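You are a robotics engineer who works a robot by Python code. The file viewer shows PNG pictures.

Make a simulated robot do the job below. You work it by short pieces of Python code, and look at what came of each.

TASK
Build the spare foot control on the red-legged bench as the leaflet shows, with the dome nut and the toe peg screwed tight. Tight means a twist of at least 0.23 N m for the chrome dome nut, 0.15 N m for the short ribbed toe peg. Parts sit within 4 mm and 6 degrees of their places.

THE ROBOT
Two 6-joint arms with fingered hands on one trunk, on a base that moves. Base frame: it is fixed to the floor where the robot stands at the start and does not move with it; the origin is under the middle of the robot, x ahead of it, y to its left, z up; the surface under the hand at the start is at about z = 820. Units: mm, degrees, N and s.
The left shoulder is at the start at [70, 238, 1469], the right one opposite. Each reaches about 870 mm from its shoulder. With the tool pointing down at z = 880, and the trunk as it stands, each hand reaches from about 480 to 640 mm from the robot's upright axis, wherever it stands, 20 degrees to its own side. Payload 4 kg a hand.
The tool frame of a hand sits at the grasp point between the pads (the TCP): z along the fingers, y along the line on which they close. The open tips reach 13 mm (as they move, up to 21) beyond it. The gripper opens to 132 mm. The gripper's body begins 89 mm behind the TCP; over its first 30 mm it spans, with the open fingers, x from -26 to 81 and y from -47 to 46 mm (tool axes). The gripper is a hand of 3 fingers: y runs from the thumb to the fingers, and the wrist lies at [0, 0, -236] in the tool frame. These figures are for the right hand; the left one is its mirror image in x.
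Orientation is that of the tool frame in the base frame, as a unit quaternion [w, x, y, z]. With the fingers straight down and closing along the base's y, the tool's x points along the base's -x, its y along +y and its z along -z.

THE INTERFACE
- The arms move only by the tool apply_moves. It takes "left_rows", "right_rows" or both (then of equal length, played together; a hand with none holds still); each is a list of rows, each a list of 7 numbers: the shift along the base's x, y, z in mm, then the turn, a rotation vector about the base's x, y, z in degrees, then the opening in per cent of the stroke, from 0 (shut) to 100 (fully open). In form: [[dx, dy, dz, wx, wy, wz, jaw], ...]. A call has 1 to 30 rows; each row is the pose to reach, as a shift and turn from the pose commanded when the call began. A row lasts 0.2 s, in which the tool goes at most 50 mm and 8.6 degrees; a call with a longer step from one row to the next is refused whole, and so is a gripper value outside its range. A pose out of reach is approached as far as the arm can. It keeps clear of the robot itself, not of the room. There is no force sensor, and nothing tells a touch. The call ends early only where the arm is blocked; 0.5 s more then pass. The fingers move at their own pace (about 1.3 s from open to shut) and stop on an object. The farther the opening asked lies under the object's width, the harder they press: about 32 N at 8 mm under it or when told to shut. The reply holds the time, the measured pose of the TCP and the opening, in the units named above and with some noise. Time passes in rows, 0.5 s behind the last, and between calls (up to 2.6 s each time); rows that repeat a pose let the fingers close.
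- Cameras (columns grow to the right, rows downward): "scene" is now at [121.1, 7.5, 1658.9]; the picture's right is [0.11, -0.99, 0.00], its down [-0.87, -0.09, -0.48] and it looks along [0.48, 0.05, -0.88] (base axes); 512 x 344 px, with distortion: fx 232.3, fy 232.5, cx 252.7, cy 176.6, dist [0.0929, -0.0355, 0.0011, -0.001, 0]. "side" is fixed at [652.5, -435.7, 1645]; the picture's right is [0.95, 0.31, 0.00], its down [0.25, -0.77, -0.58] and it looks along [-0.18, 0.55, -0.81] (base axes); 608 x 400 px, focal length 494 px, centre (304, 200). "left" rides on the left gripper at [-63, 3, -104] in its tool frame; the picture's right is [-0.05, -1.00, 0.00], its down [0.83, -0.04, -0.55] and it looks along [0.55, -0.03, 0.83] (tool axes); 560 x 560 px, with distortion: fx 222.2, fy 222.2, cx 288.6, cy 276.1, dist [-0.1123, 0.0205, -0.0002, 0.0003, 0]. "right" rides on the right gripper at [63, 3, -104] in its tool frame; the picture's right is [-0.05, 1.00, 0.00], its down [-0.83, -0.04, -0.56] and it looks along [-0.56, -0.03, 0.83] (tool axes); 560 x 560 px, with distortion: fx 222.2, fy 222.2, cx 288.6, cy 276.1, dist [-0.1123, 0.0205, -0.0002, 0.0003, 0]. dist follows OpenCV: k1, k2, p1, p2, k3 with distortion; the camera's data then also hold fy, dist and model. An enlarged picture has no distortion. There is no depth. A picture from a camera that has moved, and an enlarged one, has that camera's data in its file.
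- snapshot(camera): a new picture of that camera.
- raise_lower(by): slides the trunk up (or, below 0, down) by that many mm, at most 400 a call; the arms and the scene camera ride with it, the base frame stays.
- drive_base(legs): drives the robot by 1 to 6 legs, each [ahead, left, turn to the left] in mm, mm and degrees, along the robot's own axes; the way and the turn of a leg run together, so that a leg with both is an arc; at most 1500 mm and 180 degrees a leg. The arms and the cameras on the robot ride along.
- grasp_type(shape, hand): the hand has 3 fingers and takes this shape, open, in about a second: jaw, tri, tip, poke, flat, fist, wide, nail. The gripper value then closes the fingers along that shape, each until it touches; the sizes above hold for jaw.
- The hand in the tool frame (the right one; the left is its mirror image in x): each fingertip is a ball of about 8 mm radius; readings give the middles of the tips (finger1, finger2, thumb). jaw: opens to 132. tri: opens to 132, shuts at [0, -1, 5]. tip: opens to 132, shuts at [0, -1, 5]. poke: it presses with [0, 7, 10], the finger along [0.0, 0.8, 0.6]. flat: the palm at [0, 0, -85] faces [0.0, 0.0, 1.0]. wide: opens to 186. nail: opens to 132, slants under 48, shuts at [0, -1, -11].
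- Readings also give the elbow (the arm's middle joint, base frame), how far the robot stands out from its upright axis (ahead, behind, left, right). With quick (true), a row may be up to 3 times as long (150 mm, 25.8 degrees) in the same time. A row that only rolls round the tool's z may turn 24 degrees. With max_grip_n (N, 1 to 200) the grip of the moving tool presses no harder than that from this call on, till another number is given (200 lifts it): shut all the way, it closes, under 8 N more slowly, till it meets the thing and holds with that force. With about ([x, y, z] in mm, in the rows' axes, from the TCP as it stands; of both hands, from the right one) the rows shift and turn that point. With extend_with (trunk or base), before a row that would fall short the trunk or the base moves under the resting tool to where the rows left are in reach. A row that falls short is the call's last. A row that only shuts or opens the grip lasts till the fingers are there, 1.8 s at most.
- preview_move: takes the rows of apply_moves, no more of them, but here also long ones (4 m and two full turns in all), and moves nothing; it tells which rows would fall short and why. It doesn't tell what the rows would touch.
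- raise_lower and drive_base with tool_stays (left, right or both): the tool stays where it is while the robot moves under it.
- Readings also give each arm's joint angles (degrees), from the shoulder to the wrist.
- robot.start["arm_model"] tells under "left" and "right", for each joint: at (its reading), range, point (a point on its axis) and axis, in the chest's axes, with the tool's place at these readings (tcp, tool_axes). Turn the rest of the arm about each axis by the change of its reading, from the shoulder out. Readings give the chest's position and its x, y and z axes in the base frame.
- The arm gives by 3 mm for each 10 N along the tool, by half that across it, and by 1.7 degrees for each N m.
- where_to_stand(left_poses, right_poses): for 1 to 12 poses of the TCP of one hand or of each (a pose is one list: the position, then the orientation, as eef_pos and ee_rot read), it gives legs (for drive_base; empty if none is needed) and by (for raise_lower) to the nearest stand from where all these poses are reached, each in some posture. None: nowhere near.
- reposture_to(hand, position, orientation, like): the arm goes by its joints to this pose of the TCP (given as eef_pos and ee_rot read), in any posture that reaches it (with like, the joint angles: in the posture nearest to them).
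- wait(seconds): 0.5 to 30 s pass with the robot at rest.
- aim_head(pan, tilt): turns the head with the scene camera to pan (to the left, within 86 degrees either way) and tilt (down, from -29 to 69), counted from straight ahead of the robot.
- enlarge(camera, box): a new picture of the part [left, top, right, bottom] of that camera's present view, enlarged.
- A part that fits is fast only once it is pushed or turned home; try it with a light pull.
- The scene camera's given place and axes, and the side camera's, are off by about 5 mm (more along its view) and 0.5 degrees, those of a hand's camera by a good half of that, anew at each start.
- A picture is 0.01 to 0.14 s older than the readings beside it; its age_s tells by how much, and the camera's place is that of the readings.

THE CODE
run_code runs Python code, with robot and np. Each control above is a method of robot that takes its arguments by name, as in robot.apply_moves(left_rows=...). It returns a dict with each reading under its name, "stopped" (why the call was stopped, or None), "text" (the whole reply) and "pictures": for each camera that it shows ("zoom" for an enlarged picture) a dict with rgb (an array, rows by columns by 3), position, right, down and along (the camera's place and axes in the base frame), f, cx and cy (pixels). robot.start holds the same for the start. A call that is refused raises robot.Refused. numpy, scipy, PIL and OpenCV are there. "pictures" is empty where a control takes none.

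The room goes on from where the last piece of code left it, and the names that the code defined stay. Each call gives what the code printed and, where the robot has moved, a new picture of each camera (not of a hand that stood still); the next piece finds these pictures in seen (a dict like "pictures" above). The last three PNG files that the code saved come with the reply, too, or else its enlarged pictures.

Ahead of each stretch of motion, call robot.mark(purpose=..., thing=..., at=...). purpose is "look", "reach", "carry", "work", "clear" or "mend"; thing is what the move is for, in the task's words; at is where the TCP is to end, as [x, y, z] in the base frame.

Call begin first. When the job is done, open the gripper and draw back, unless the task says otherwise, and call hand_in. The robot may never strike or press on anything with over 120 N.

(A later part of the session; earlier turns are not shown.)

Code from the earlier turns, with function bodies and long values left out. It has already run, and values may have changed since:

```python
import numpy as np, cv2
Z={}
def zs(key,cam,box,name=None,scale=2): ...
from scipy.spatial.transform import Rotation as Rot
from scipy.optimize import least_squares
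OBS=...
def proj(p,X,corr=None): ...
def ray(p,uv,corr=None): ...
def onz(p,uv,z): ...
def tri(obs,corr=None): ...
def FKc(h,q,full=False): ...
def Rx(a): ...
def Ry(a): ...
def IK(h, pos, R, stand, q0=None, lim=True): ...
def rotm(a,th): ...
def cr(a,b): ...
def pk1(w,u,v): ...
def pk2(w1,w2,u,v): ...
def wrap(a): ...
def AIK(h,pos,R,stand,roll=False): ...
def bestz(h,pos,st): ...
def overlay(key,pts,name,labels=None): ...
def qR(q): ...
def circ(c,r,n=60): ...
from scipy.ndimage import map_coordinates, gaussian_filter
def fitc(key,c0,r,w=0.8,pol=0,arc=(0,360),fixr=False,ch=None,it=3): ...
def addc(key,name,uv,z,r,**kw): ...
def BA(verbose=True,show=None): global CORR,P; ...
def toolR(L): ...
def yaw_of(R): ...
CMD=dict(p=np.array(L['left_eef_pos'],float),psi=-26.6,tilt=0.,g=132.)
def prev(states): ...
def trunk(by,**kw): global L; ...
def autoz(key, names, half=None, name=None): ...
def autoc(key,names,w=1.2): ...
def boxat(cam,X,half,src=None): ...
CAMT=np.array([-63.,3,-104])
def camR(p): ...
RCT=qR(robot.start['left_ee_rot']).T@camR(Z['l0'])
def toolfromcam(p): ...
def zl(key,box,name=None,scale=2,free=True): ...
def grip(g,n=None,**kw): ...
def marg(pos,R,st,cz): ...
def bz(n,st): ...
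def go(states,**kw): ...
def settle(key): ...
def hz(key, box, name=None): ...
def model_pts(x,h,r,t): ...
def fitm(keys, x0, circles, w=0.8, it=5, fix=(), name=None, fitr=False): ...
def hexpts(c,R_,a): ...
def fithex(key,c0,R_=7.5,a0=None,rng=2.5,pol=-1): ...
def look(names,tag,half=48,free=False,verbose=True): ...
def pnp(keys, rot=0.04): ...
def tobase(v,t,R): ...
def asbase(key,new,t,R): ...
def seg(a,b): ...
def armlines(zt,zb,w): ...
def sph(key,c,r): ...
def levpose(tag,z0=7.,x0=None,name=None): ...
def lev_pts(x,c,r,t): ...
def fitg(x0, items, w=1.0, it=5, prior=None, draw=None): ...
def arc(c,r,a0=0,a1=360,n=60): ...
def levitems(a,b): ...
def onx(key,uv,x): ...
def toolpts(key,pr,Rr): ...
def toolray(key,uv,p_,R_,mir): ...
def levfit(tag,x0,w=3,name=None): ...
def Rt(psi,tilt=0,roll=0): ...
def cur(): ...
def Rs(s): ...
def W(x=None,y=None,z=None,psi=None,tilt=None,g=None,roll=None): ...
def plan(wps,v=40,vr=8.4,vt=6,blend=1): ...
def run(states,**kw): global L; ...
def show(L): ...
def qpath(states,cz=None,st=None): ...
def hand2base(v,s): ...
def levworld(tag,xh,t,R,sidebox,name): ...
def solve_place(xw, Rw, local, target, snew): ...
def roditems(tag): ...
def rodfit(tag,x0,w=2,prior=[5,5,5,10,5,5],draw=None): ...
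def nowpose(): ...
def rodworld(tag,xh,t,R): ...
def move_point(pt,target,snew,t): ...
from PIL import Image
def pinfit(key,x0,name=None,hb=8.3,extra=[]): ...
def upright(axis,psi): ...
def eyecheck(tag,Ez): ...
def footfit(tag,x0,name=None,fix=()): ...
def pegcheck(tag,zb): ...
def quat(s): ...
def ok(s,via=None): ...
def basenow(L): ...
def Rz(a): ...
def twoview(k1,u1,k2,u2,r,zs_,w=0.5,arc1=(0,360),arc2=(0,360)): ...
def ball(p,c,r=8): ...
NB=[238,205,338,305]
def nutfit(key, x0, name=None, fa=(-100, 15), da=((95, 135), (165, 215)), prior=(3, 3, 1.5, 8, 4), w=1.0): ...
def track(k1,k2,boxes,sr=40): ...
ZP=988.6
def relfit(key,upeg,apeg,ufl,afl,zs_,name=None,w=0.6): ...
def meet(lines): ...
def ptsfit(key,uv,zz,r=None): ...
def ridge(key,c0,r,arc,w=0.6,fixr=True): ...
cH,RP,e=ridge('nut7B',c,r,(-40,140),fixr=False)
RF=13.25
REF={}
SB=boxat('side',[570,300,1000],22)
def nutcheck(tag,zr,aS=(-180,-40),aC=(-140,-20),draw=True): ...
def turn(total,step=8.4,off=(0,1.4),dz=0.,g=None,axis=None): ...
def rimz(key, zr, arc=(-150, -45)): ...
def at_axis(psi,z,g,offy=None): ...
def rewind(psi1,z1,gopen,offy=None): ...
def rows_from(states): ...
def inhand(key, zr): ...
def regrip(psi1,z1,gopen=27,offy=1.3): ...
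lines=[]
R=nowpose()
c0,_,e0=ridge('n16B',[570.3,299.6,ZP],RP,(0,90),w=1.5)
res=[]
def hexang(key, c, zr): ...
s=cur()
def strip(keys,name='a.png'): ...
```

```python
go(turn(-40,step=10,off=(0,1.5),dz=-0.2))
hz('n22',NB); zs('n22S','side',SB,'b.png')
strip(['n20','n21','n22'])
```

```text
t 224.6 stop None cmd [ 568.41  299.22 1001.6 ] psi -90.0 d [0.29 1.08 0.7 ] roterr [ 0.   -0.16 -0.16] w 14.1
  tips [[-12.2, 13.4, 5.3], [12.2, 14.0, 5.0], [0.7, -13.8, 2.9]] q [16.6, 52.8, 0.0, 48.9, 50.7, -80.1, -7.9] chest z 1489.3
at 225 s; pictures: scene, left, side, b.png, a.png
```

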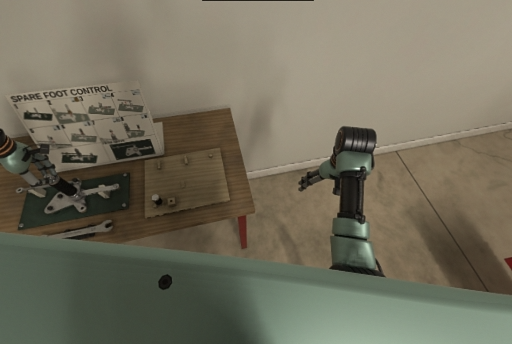

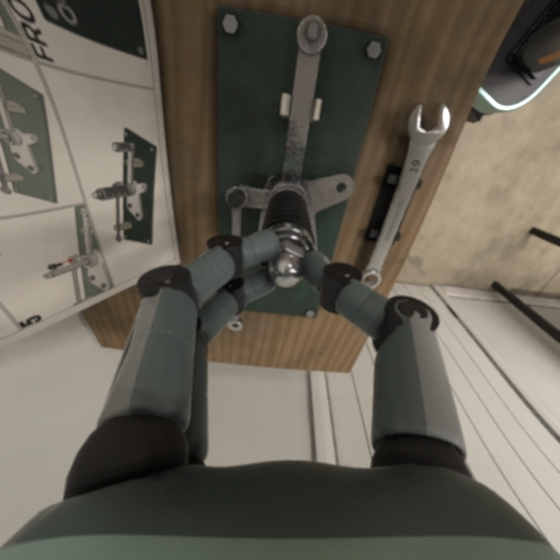

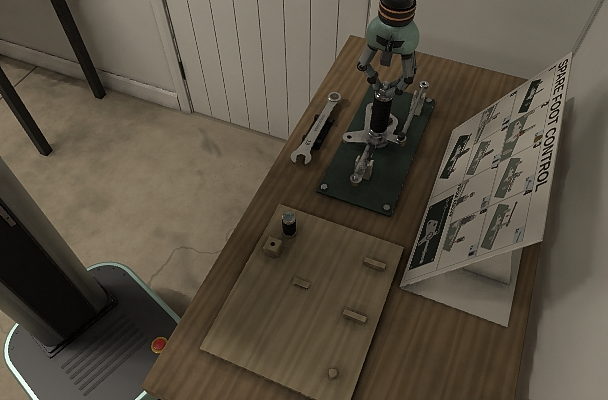

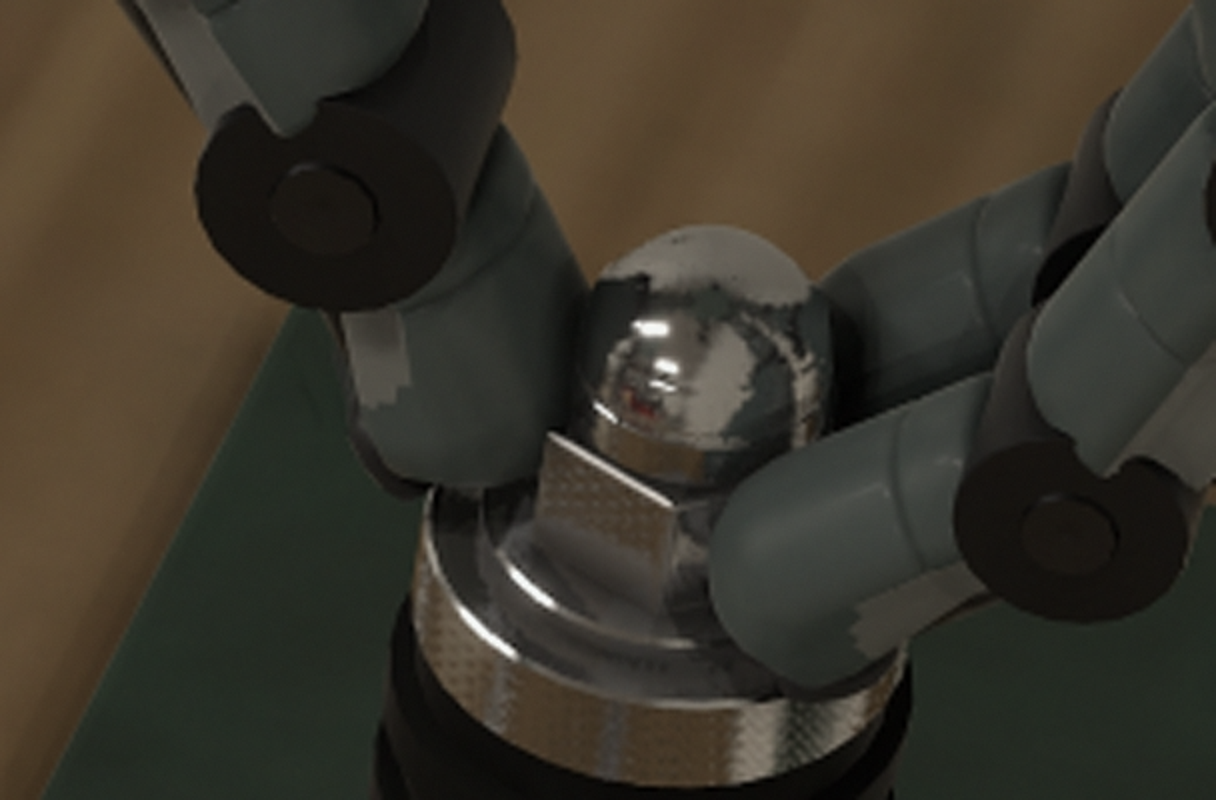

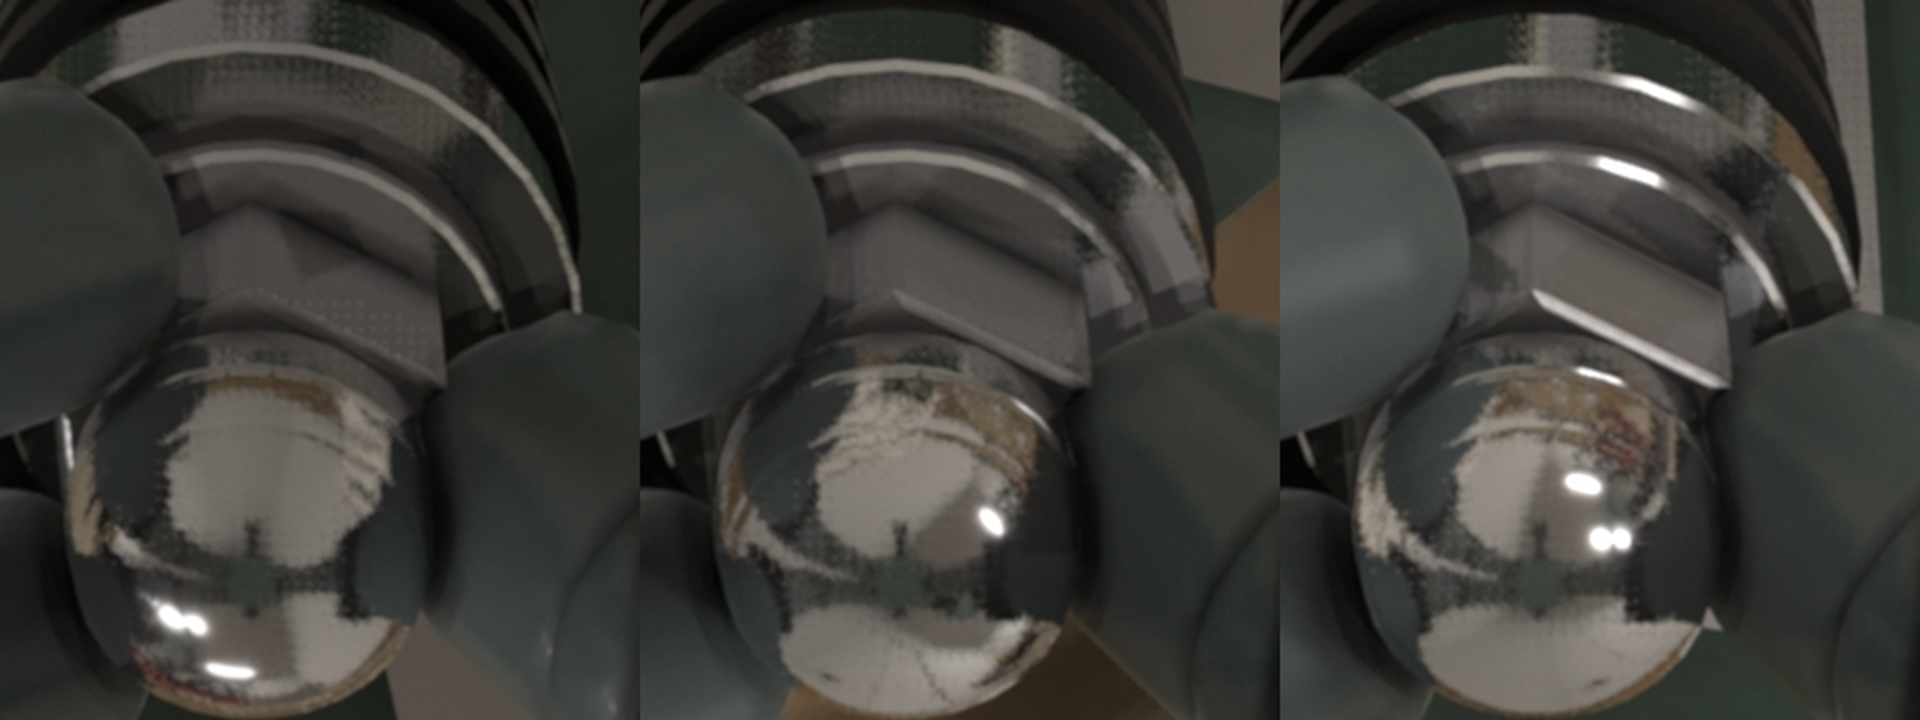

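```python
go(turn(-40,step=10,off=(0,1.5),dz=-0.2))
hz('n23',NB); zs('n23S','side',SB,'b.png')
strip(['n21','n22','n23'])
```

```text
t 225.9 stop None cmd [ 568.76  300.18 1001.4 ] psi -130.0 d [-0.26  0.32  1.  ] roterr [-0.21 -0.1  -0.2 ] w 13.6
  tips [[-12.2, 13.4, 5.3], [12.2, 14.0, 5.0], [0.7, -13.8, 2.9]] q [17.3, 52.7, 0.0, 47.9, 50.6, -80.2, -48.6] chest z 1488.5
at 226 s; pictures: scene, left, side, b.png, a.png
```

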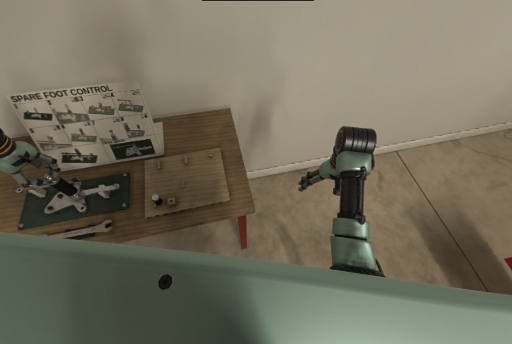

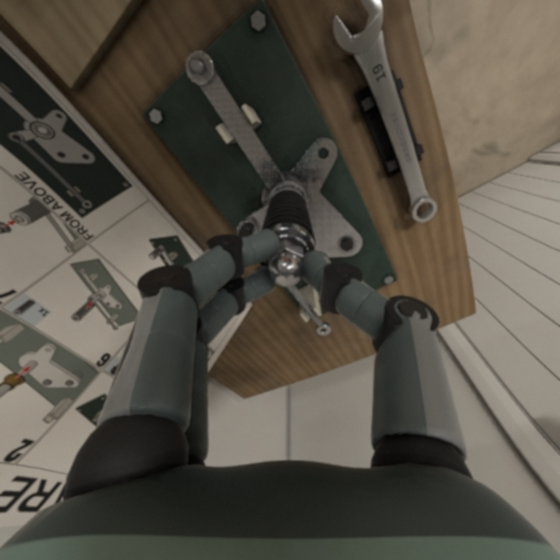

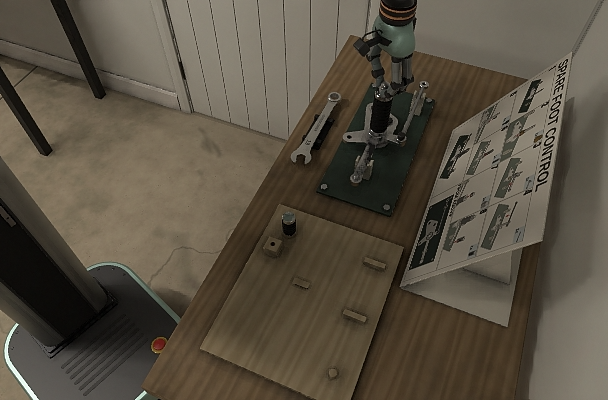

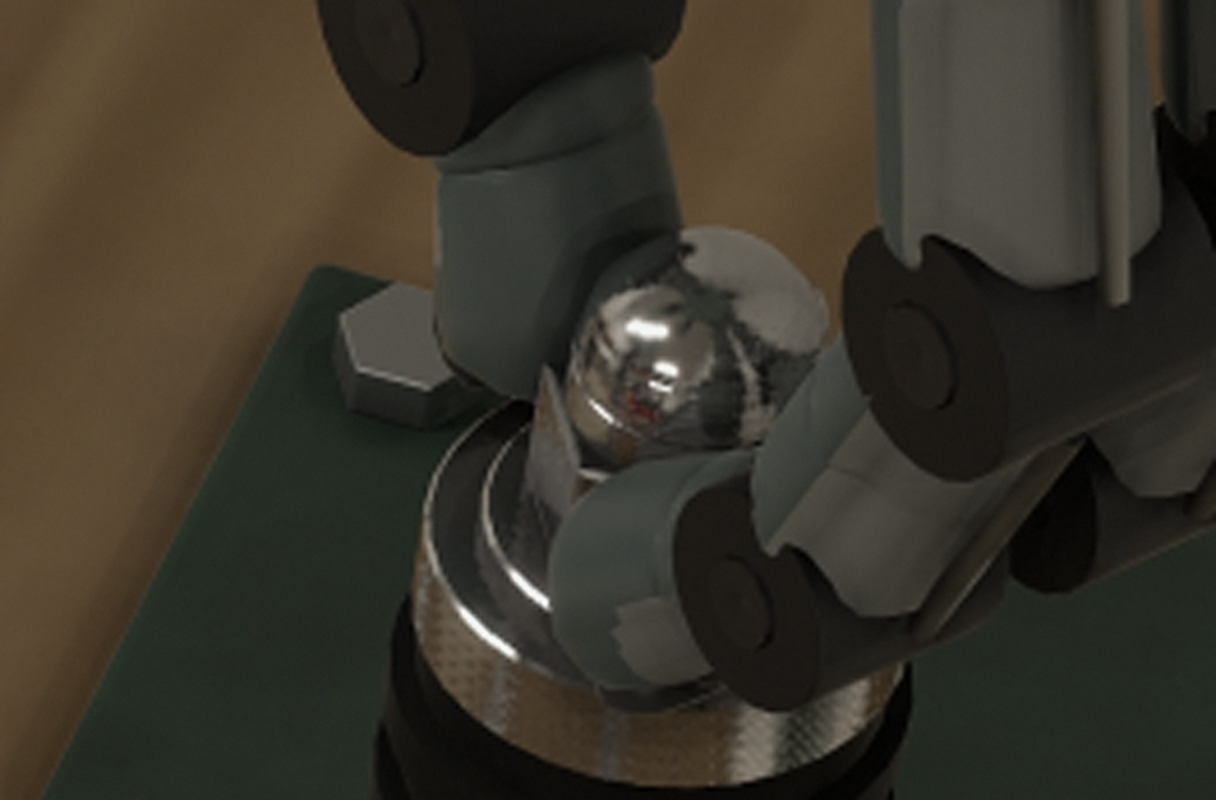

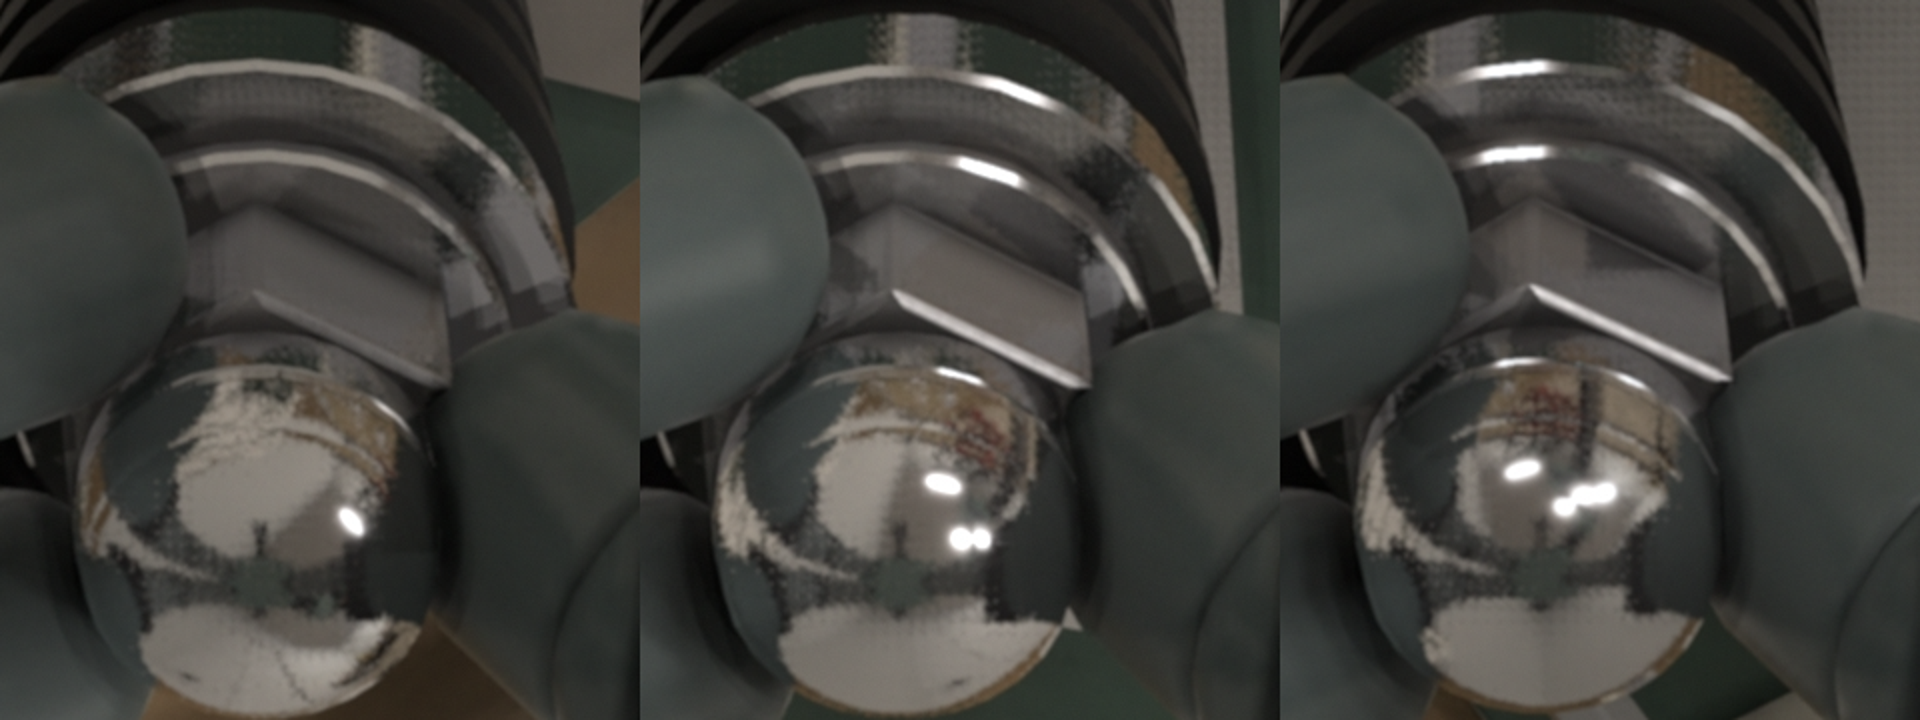

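```python
go(turn(-40,step=10,off=(0,1.5),dz=-0.2))
hz('n24',NB); zs('n24S','side',SB,'b.png')
strip(['n22','n23','n24'])
```

```text
t 227.0 stop None cmd [ 569.65  300.7  1001.2 ] psi -170.0 d [-0.45  1.5   1.3 ] roterr [-0.32 -0.26 -0.24] w 13.5
  tips [[-12.2, 13.4, 5.3], [12.2, 14.0, 5.0], [0.7, -13.8, 2.9]] q [17.4, 52.7, 0.0, 47.7, 50.7, -80.1, -88.8] chest z 1488.5
at 227 s; pictures: scene, left, side, b.png, a.png
```

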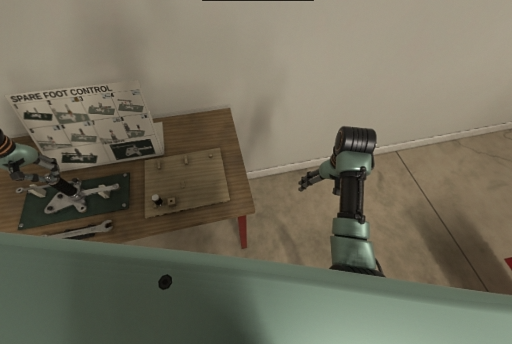

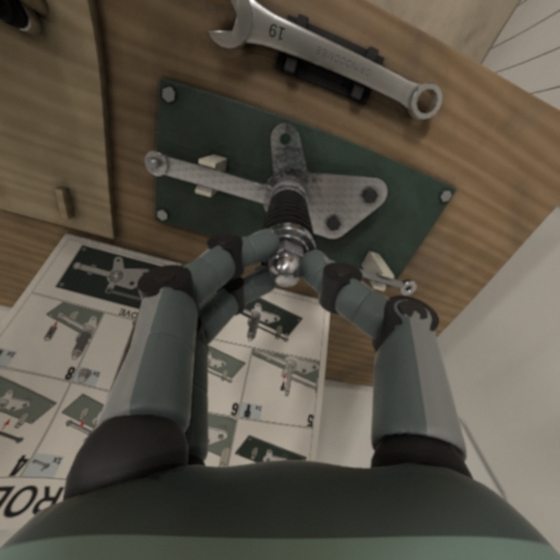

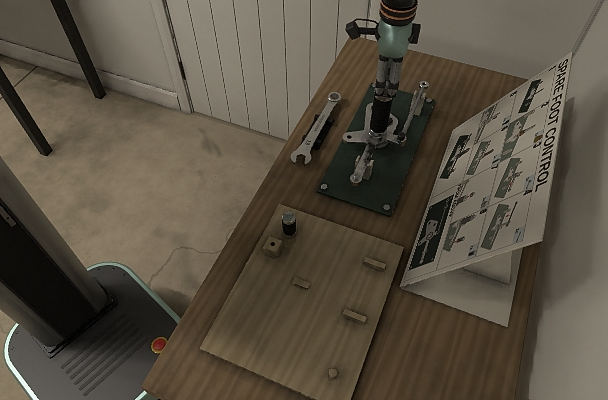

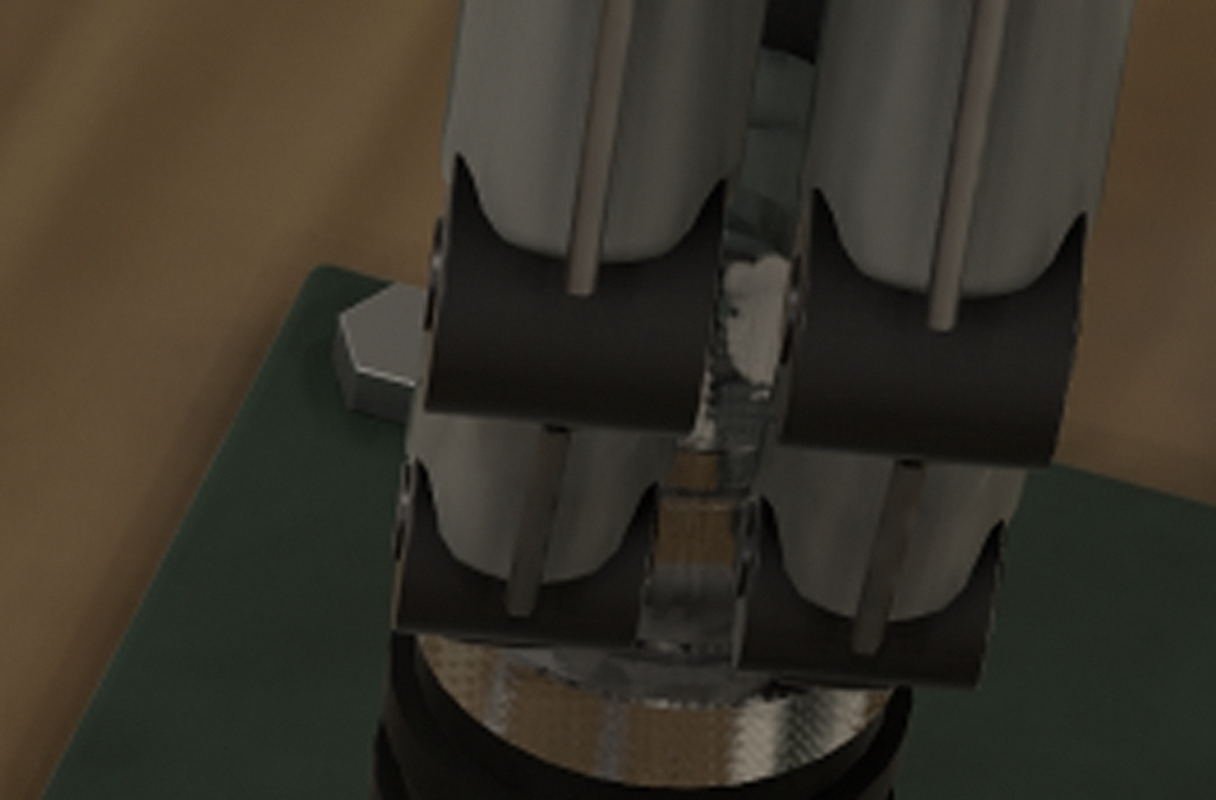

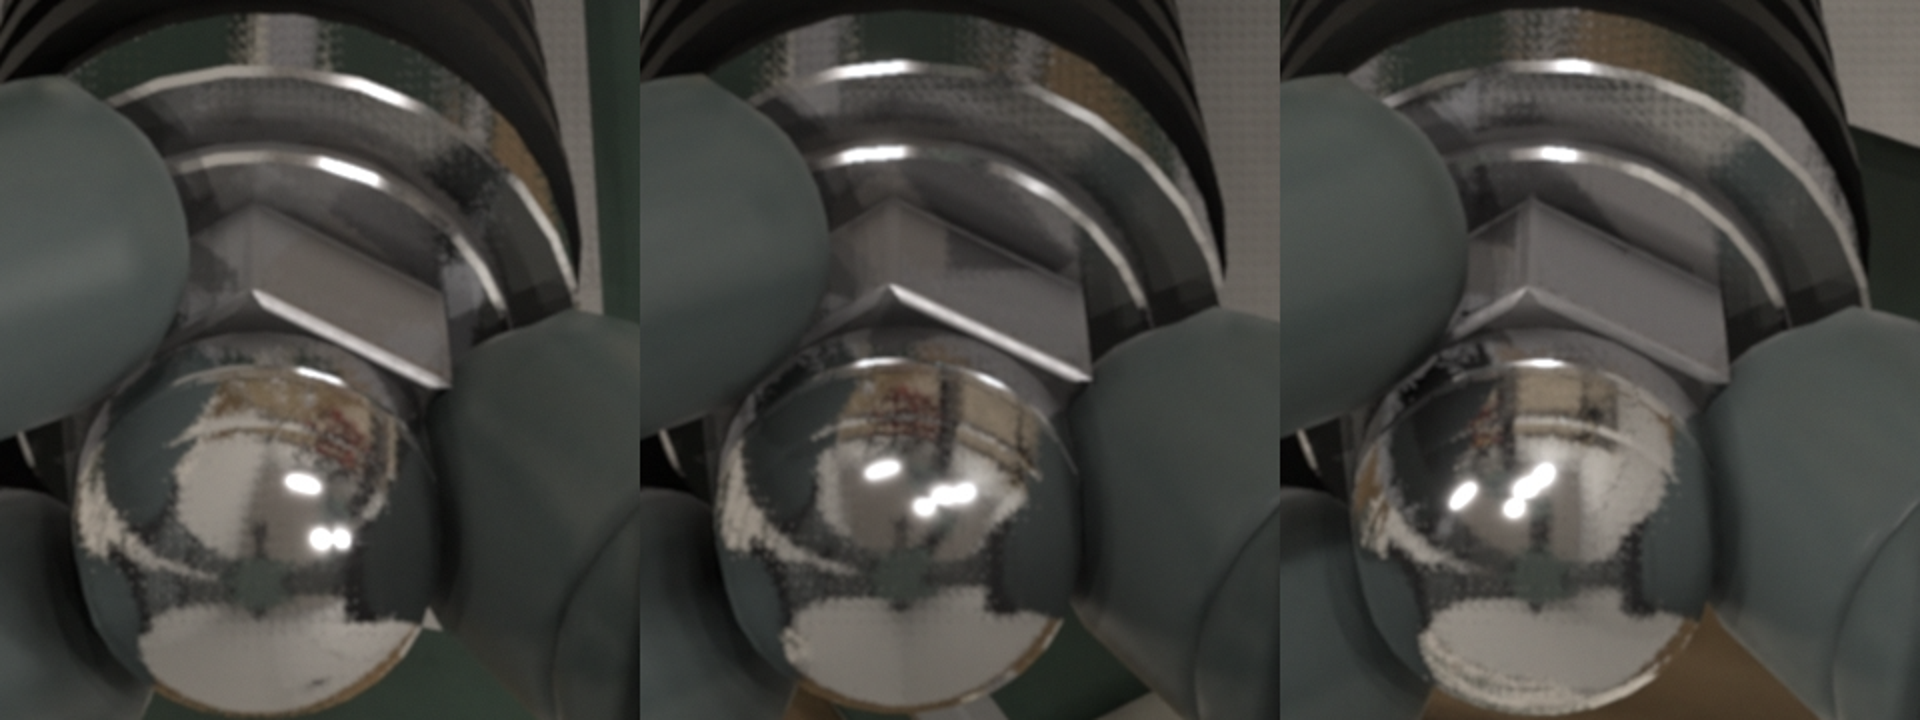

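```python
go(turn(-40,step=10,off=(0,1.5),dz=-0.2))
hz('n25',NB); zs('n25S','side',SB,'b.png')
strip(['n23','n24','n25'])
```

```text
t 228.2 stop None cmd [ 570.66  300.52 1001.  ] psi -210.0 d [-0.56  1.08  0.8 ] roterr [-0.14 -0.08  0.09] w 13.3
  tips [[-11.4, 10.7, 3.8], [12.4, 12.8, 4.9], [0.7, -13.8, 2.9]] q [18.0, 52.5, 0.0, 47.1, 50.1, -80.2, -128.8] chest z 1488.5
at 228 s; pictures: scene, left, side, b.png, a.png
```

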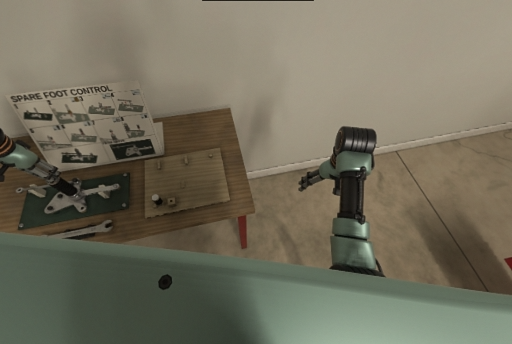

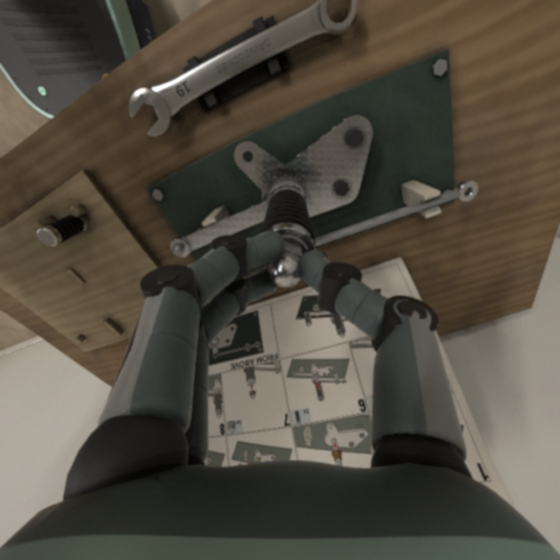

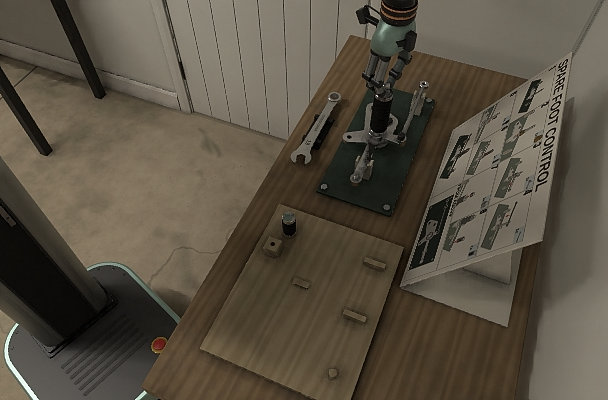

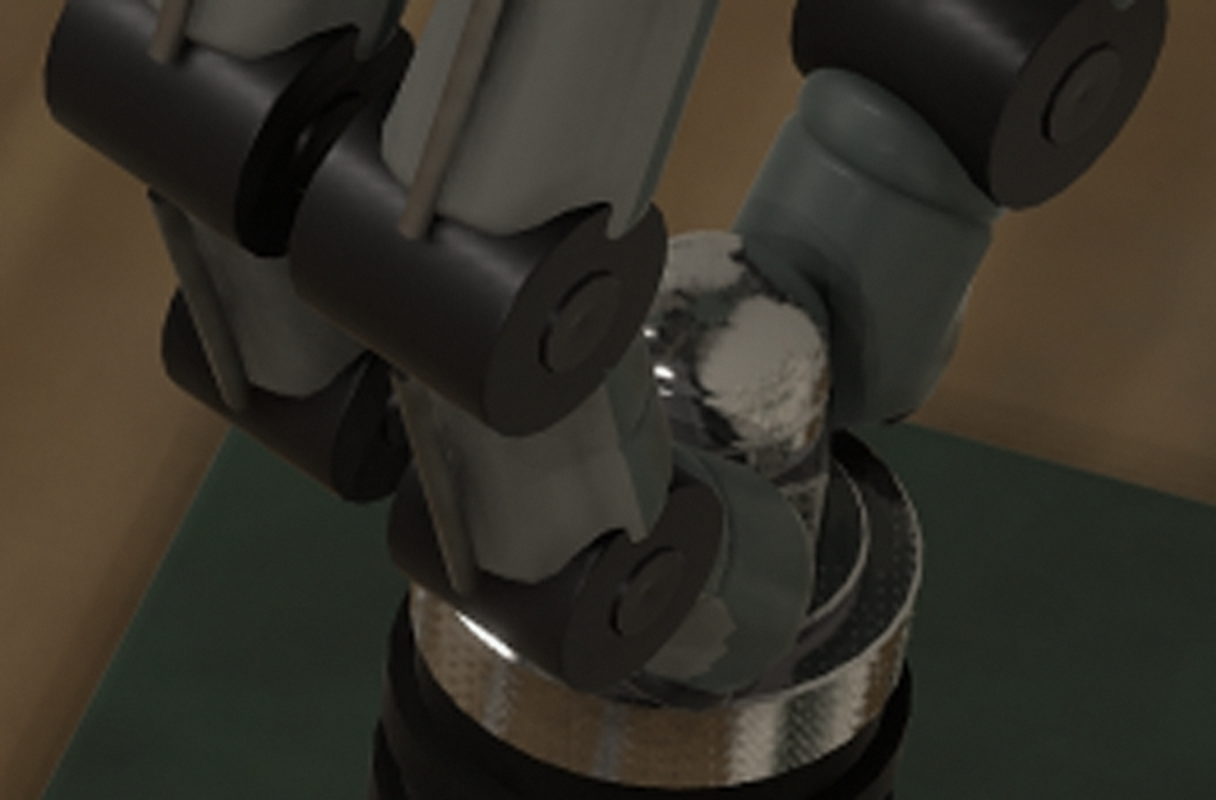

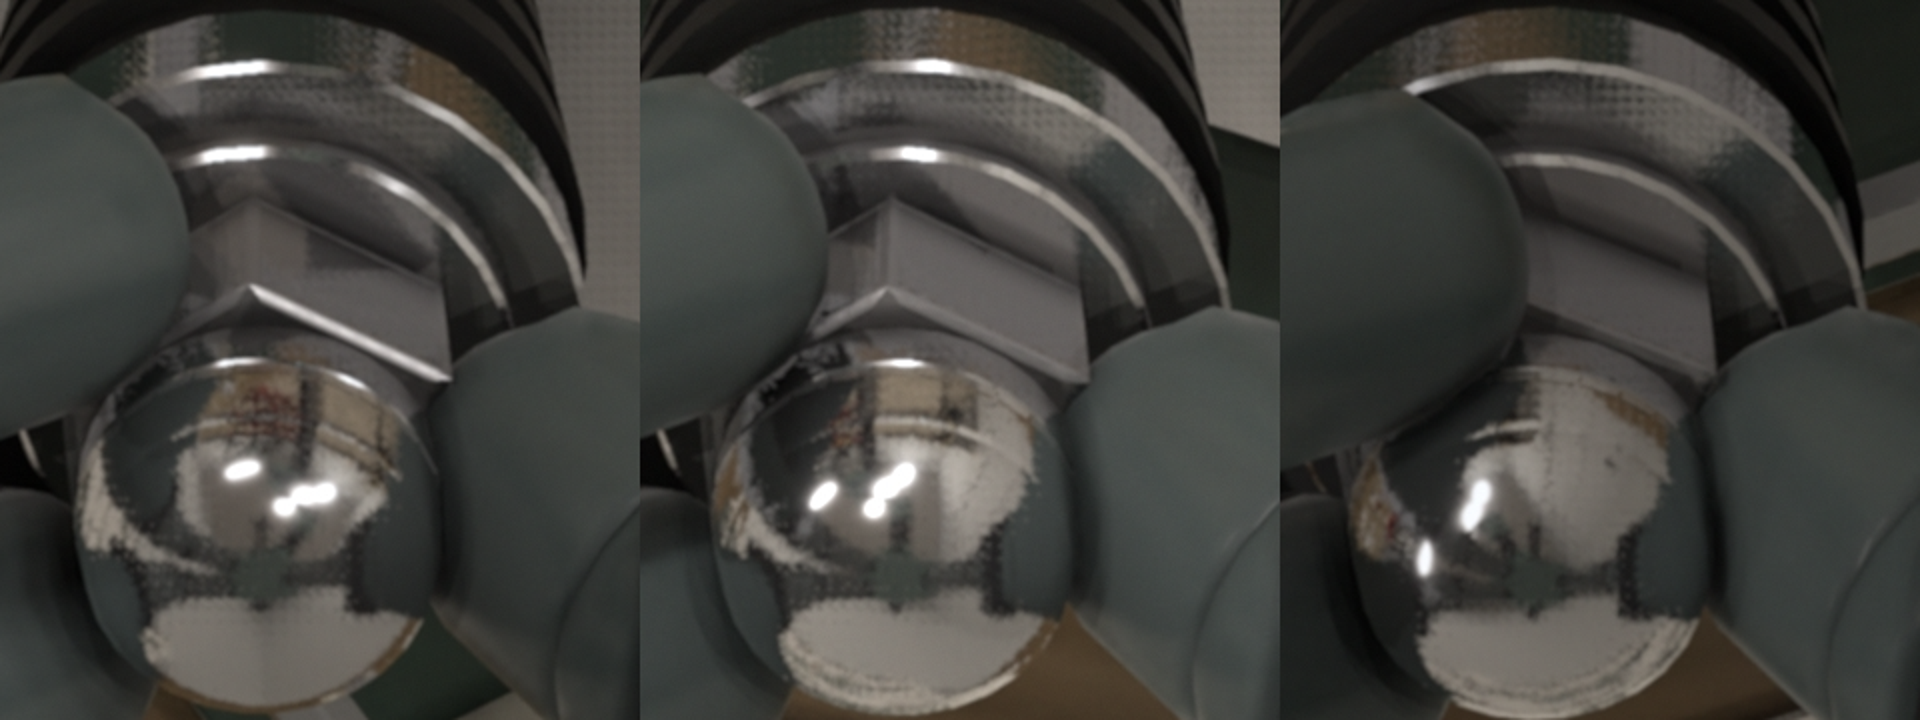

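```python
def truepose(names,tag,half=26):
    keys=look(names,tag,half=half,verbose=False)
    R_=[Z[k]['R'] for k in keys]
    def f(x):
        r=[]; Rt_=Rot.from_rotvec(np.radians(x[3:])).as_matrix()@Rs(cur()); C=CMD['p']+x[:3]+Rt_@CAMT; Rc=Rt_@RCT
        for k in keys:
            p=Z[k]
            for n,uv in OBS[k].items():
                y=(P[n]-C)@Rc; r+=list(((p['f']*y[:2]/y[2]+[p['cx'],p['cy']])*p['scale']-uv)*y[2]/(p['f']*p['scale'])/0.1)
        e=Rot.from_matrix(R_[0]@Rs(cur()).T).as_rotvec(degrees=True)
        return np.r_[r,x[:3]/3,(x[3:5]-e[:2])/0.1]
    s=least_squares(f,np.zeros(6)); print(tag,'shift',s.x[:3],'rot',np.round(s.x[3:],3),'read',np.round(Rot.from_matrix(R_[0]@Rs(cur()).T).as_rotvec(degrees=True),3),'res',np.round(s.fun[:-5]*.1,2))
    return s.x
truepose(['bNL','bNR','bhole'],'y1'); truepose(['bNL','bNR','bhole'],'y1b')
```

```text
y1 shift [-0.13  1.   -0.8 ] rot [-0.23  0.11  0.09] read [-0.28  0.08  0.19] res [-0.01 -0.02 -0.   -0.05  0.01  0.07]
y1b shift [-0.13  1.   -0.8 ] rot [-0.23  0.11  0.09] read [-0.28  0.08  0.19] res [-0.01 -0.02 -0.   -0.05  0.01  0.07]
at 228 s; pictures: c.png
```

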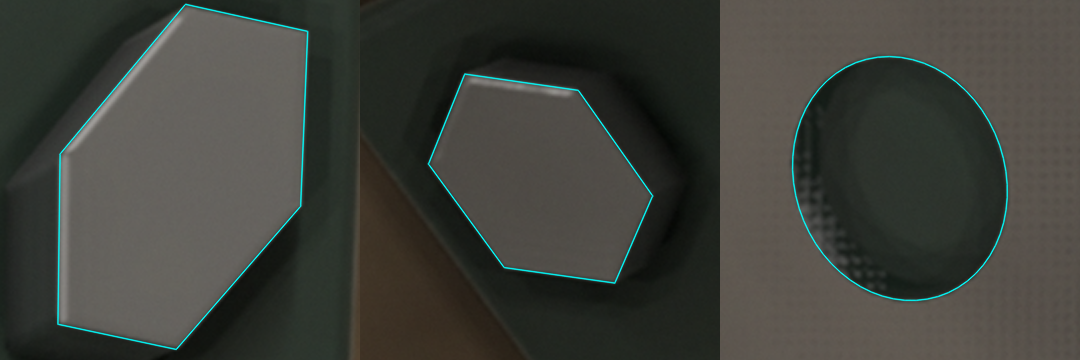

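```python
s=cur(); s[5]=3.0
st=turn(-20,step=5,off=(0,1.5),dz=0.,g=3.0)
go(np.vstack([[s],st]))
hz('n26',NB); zs('n26S','side',SB,'b.png')
truepose(['bNL','bNR','bhole'],'y2')
strip(['n24','n25','n26'])
```

```text
t 229.6 stop None cmd [ 571.06  300.18 1001.  ] psi -230.0 d [-0.36  1.12  0.8 ] roterr [-0.16  0.2   0.31] w 13.3
  tips [[-12.2, 10.0, 2.7], [11.7, 12.4, 4.2], [0.7, -13.8, 2.9]] q [19.1, 52.1, 0.0, 46.1, 49.2, -80.5, -149.2] chest z 1488.5
y2 shift [ 0.43  1.11 -1.26] rot [-0.11  0.41  0.36] read [-0.2   0.44  0.26] res [ 0.02  0.01  0.04 -0.   -0.06 -0.  ]
at 230 s; pictures: scene, left, side, b.png, c.png, a.png
```

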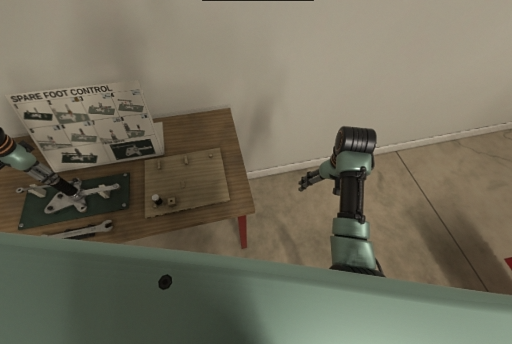

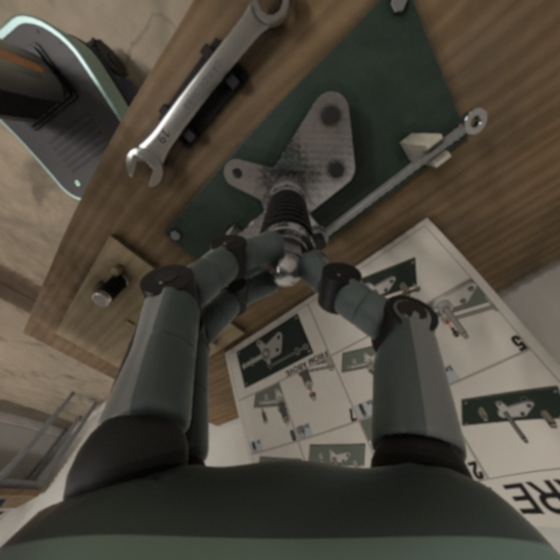

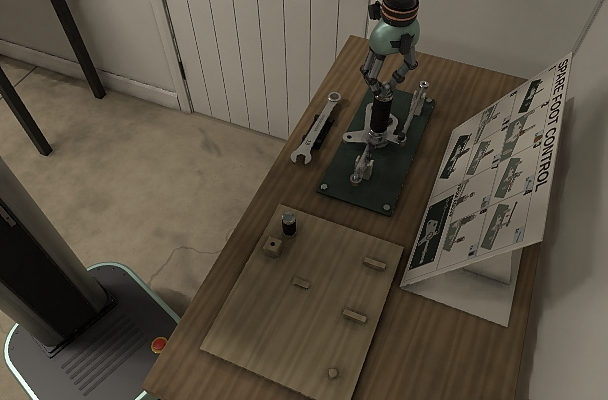

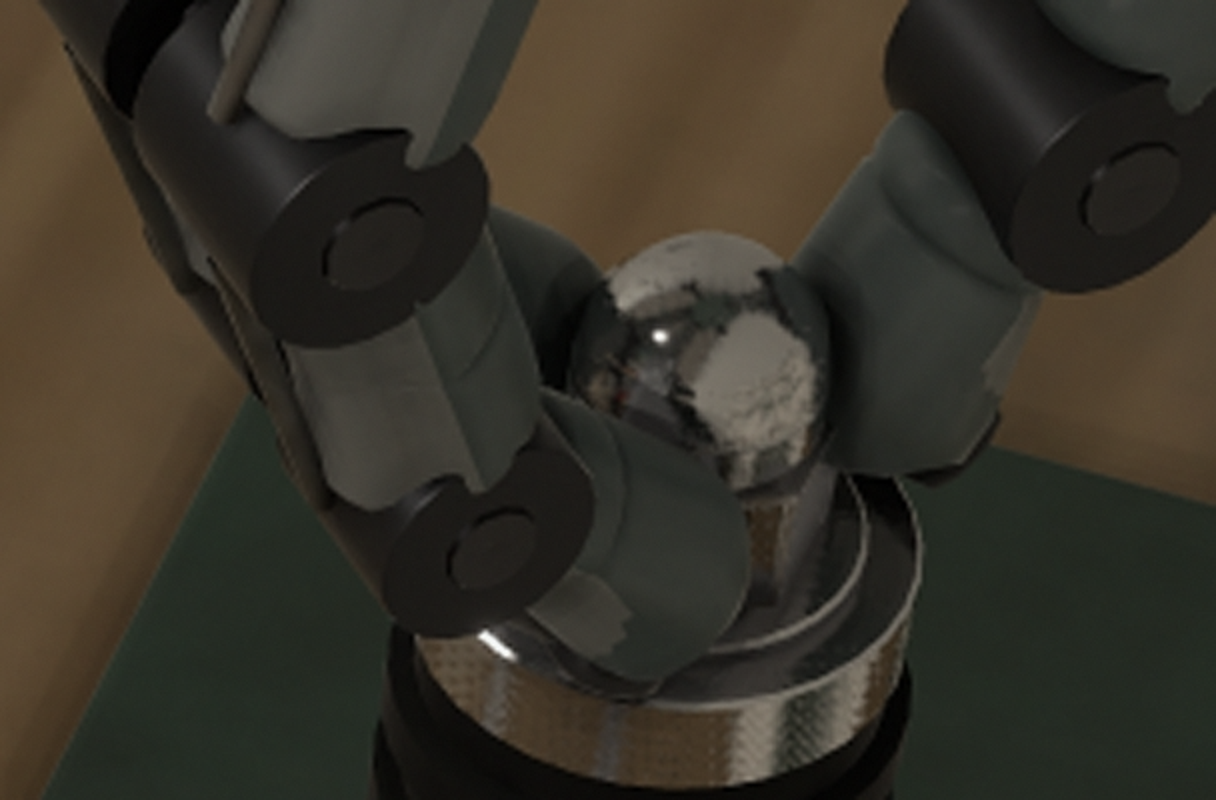

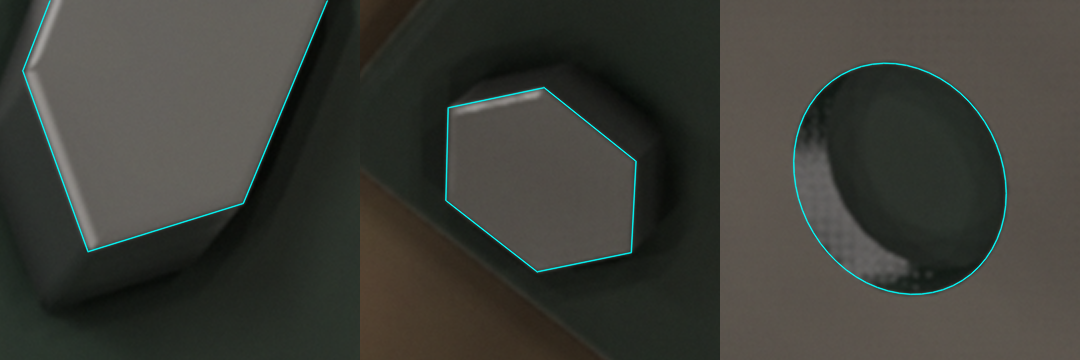

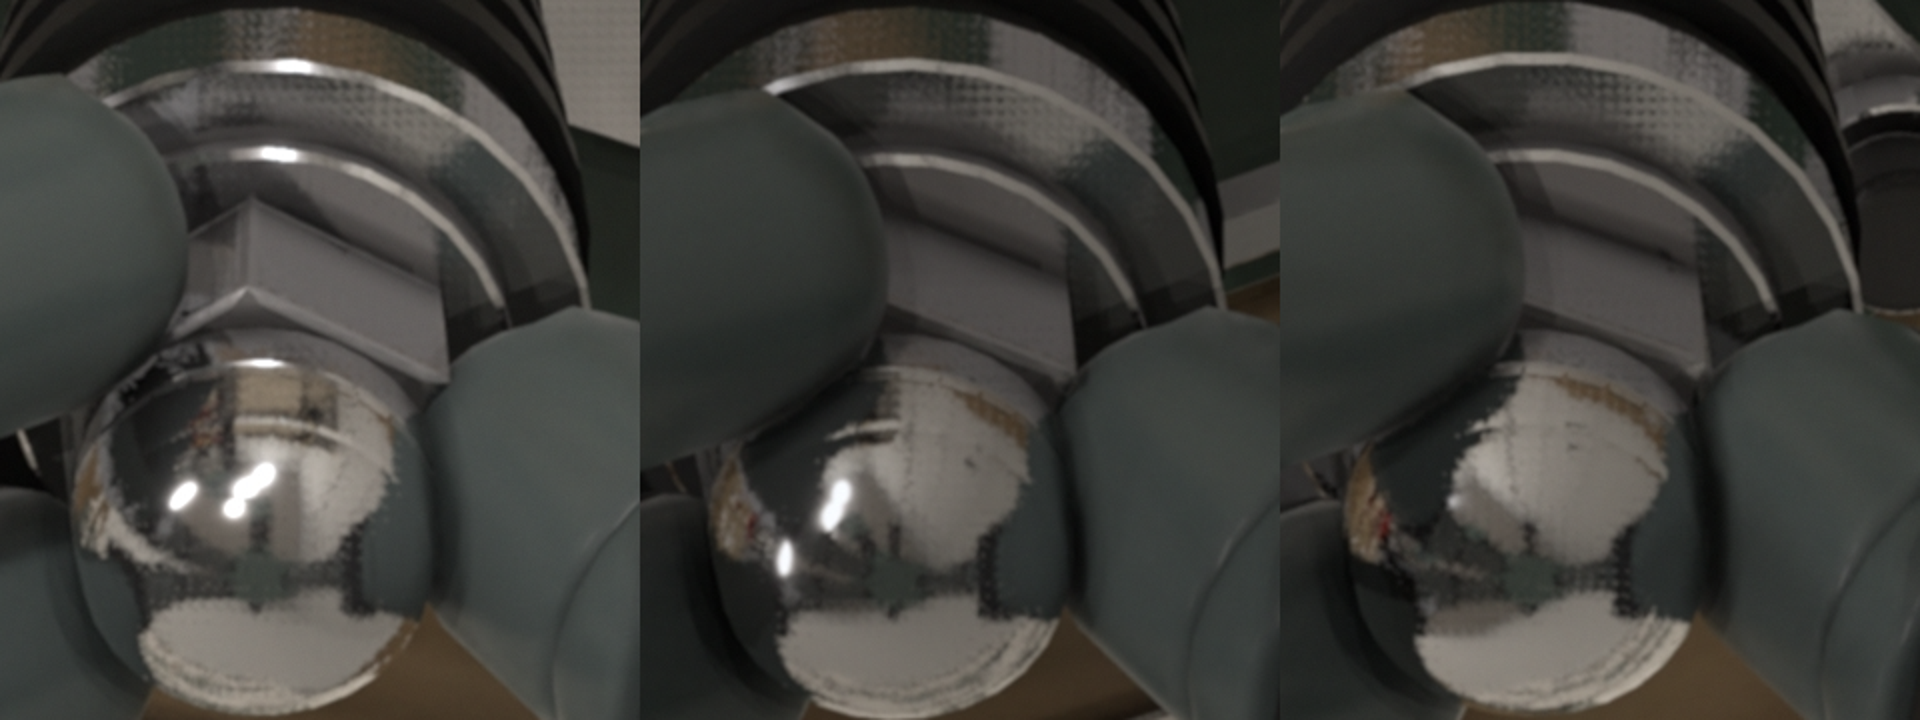

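```python
go(turn(-15,step=5,off=(0,1.5),dz=0.))
hz('n27',NB); zs('n27S','side',SB,'b.png')
y3=truepose(['bNR','bhole','toe'],'y3')
FULL27=robot.snapshot(camera='left')['pictures']['left']['rgb']
strip(['n25','n26','n27'])
```

```text
t 230.5 stop None cmd [ 571.27  299.85 1001.  ] psi -245.0 d [-1.37  3.55  1.6 ] roterr [-0.13  0.22  0.16] w 13.4
  tips [[-12.3, 9.5, 2.0], [12.2, 12.3, 6.1], [0.1, -12.3, 3.4]] q [19.2, 52.2, 0.0, 45.9, 49.2, -80.6, -164.3] chest z 1488.6
y3 shift [-0.92  2.78 -0.15] rot [-0.13  0.4   0.13] read [-0.14  0.58  0.34] res [ 0.14  0.23 -0.07 -0.11 -0.07 -0.12]
at 231 s; pictures: scene, left, side, b.png, c.png, a.png
```

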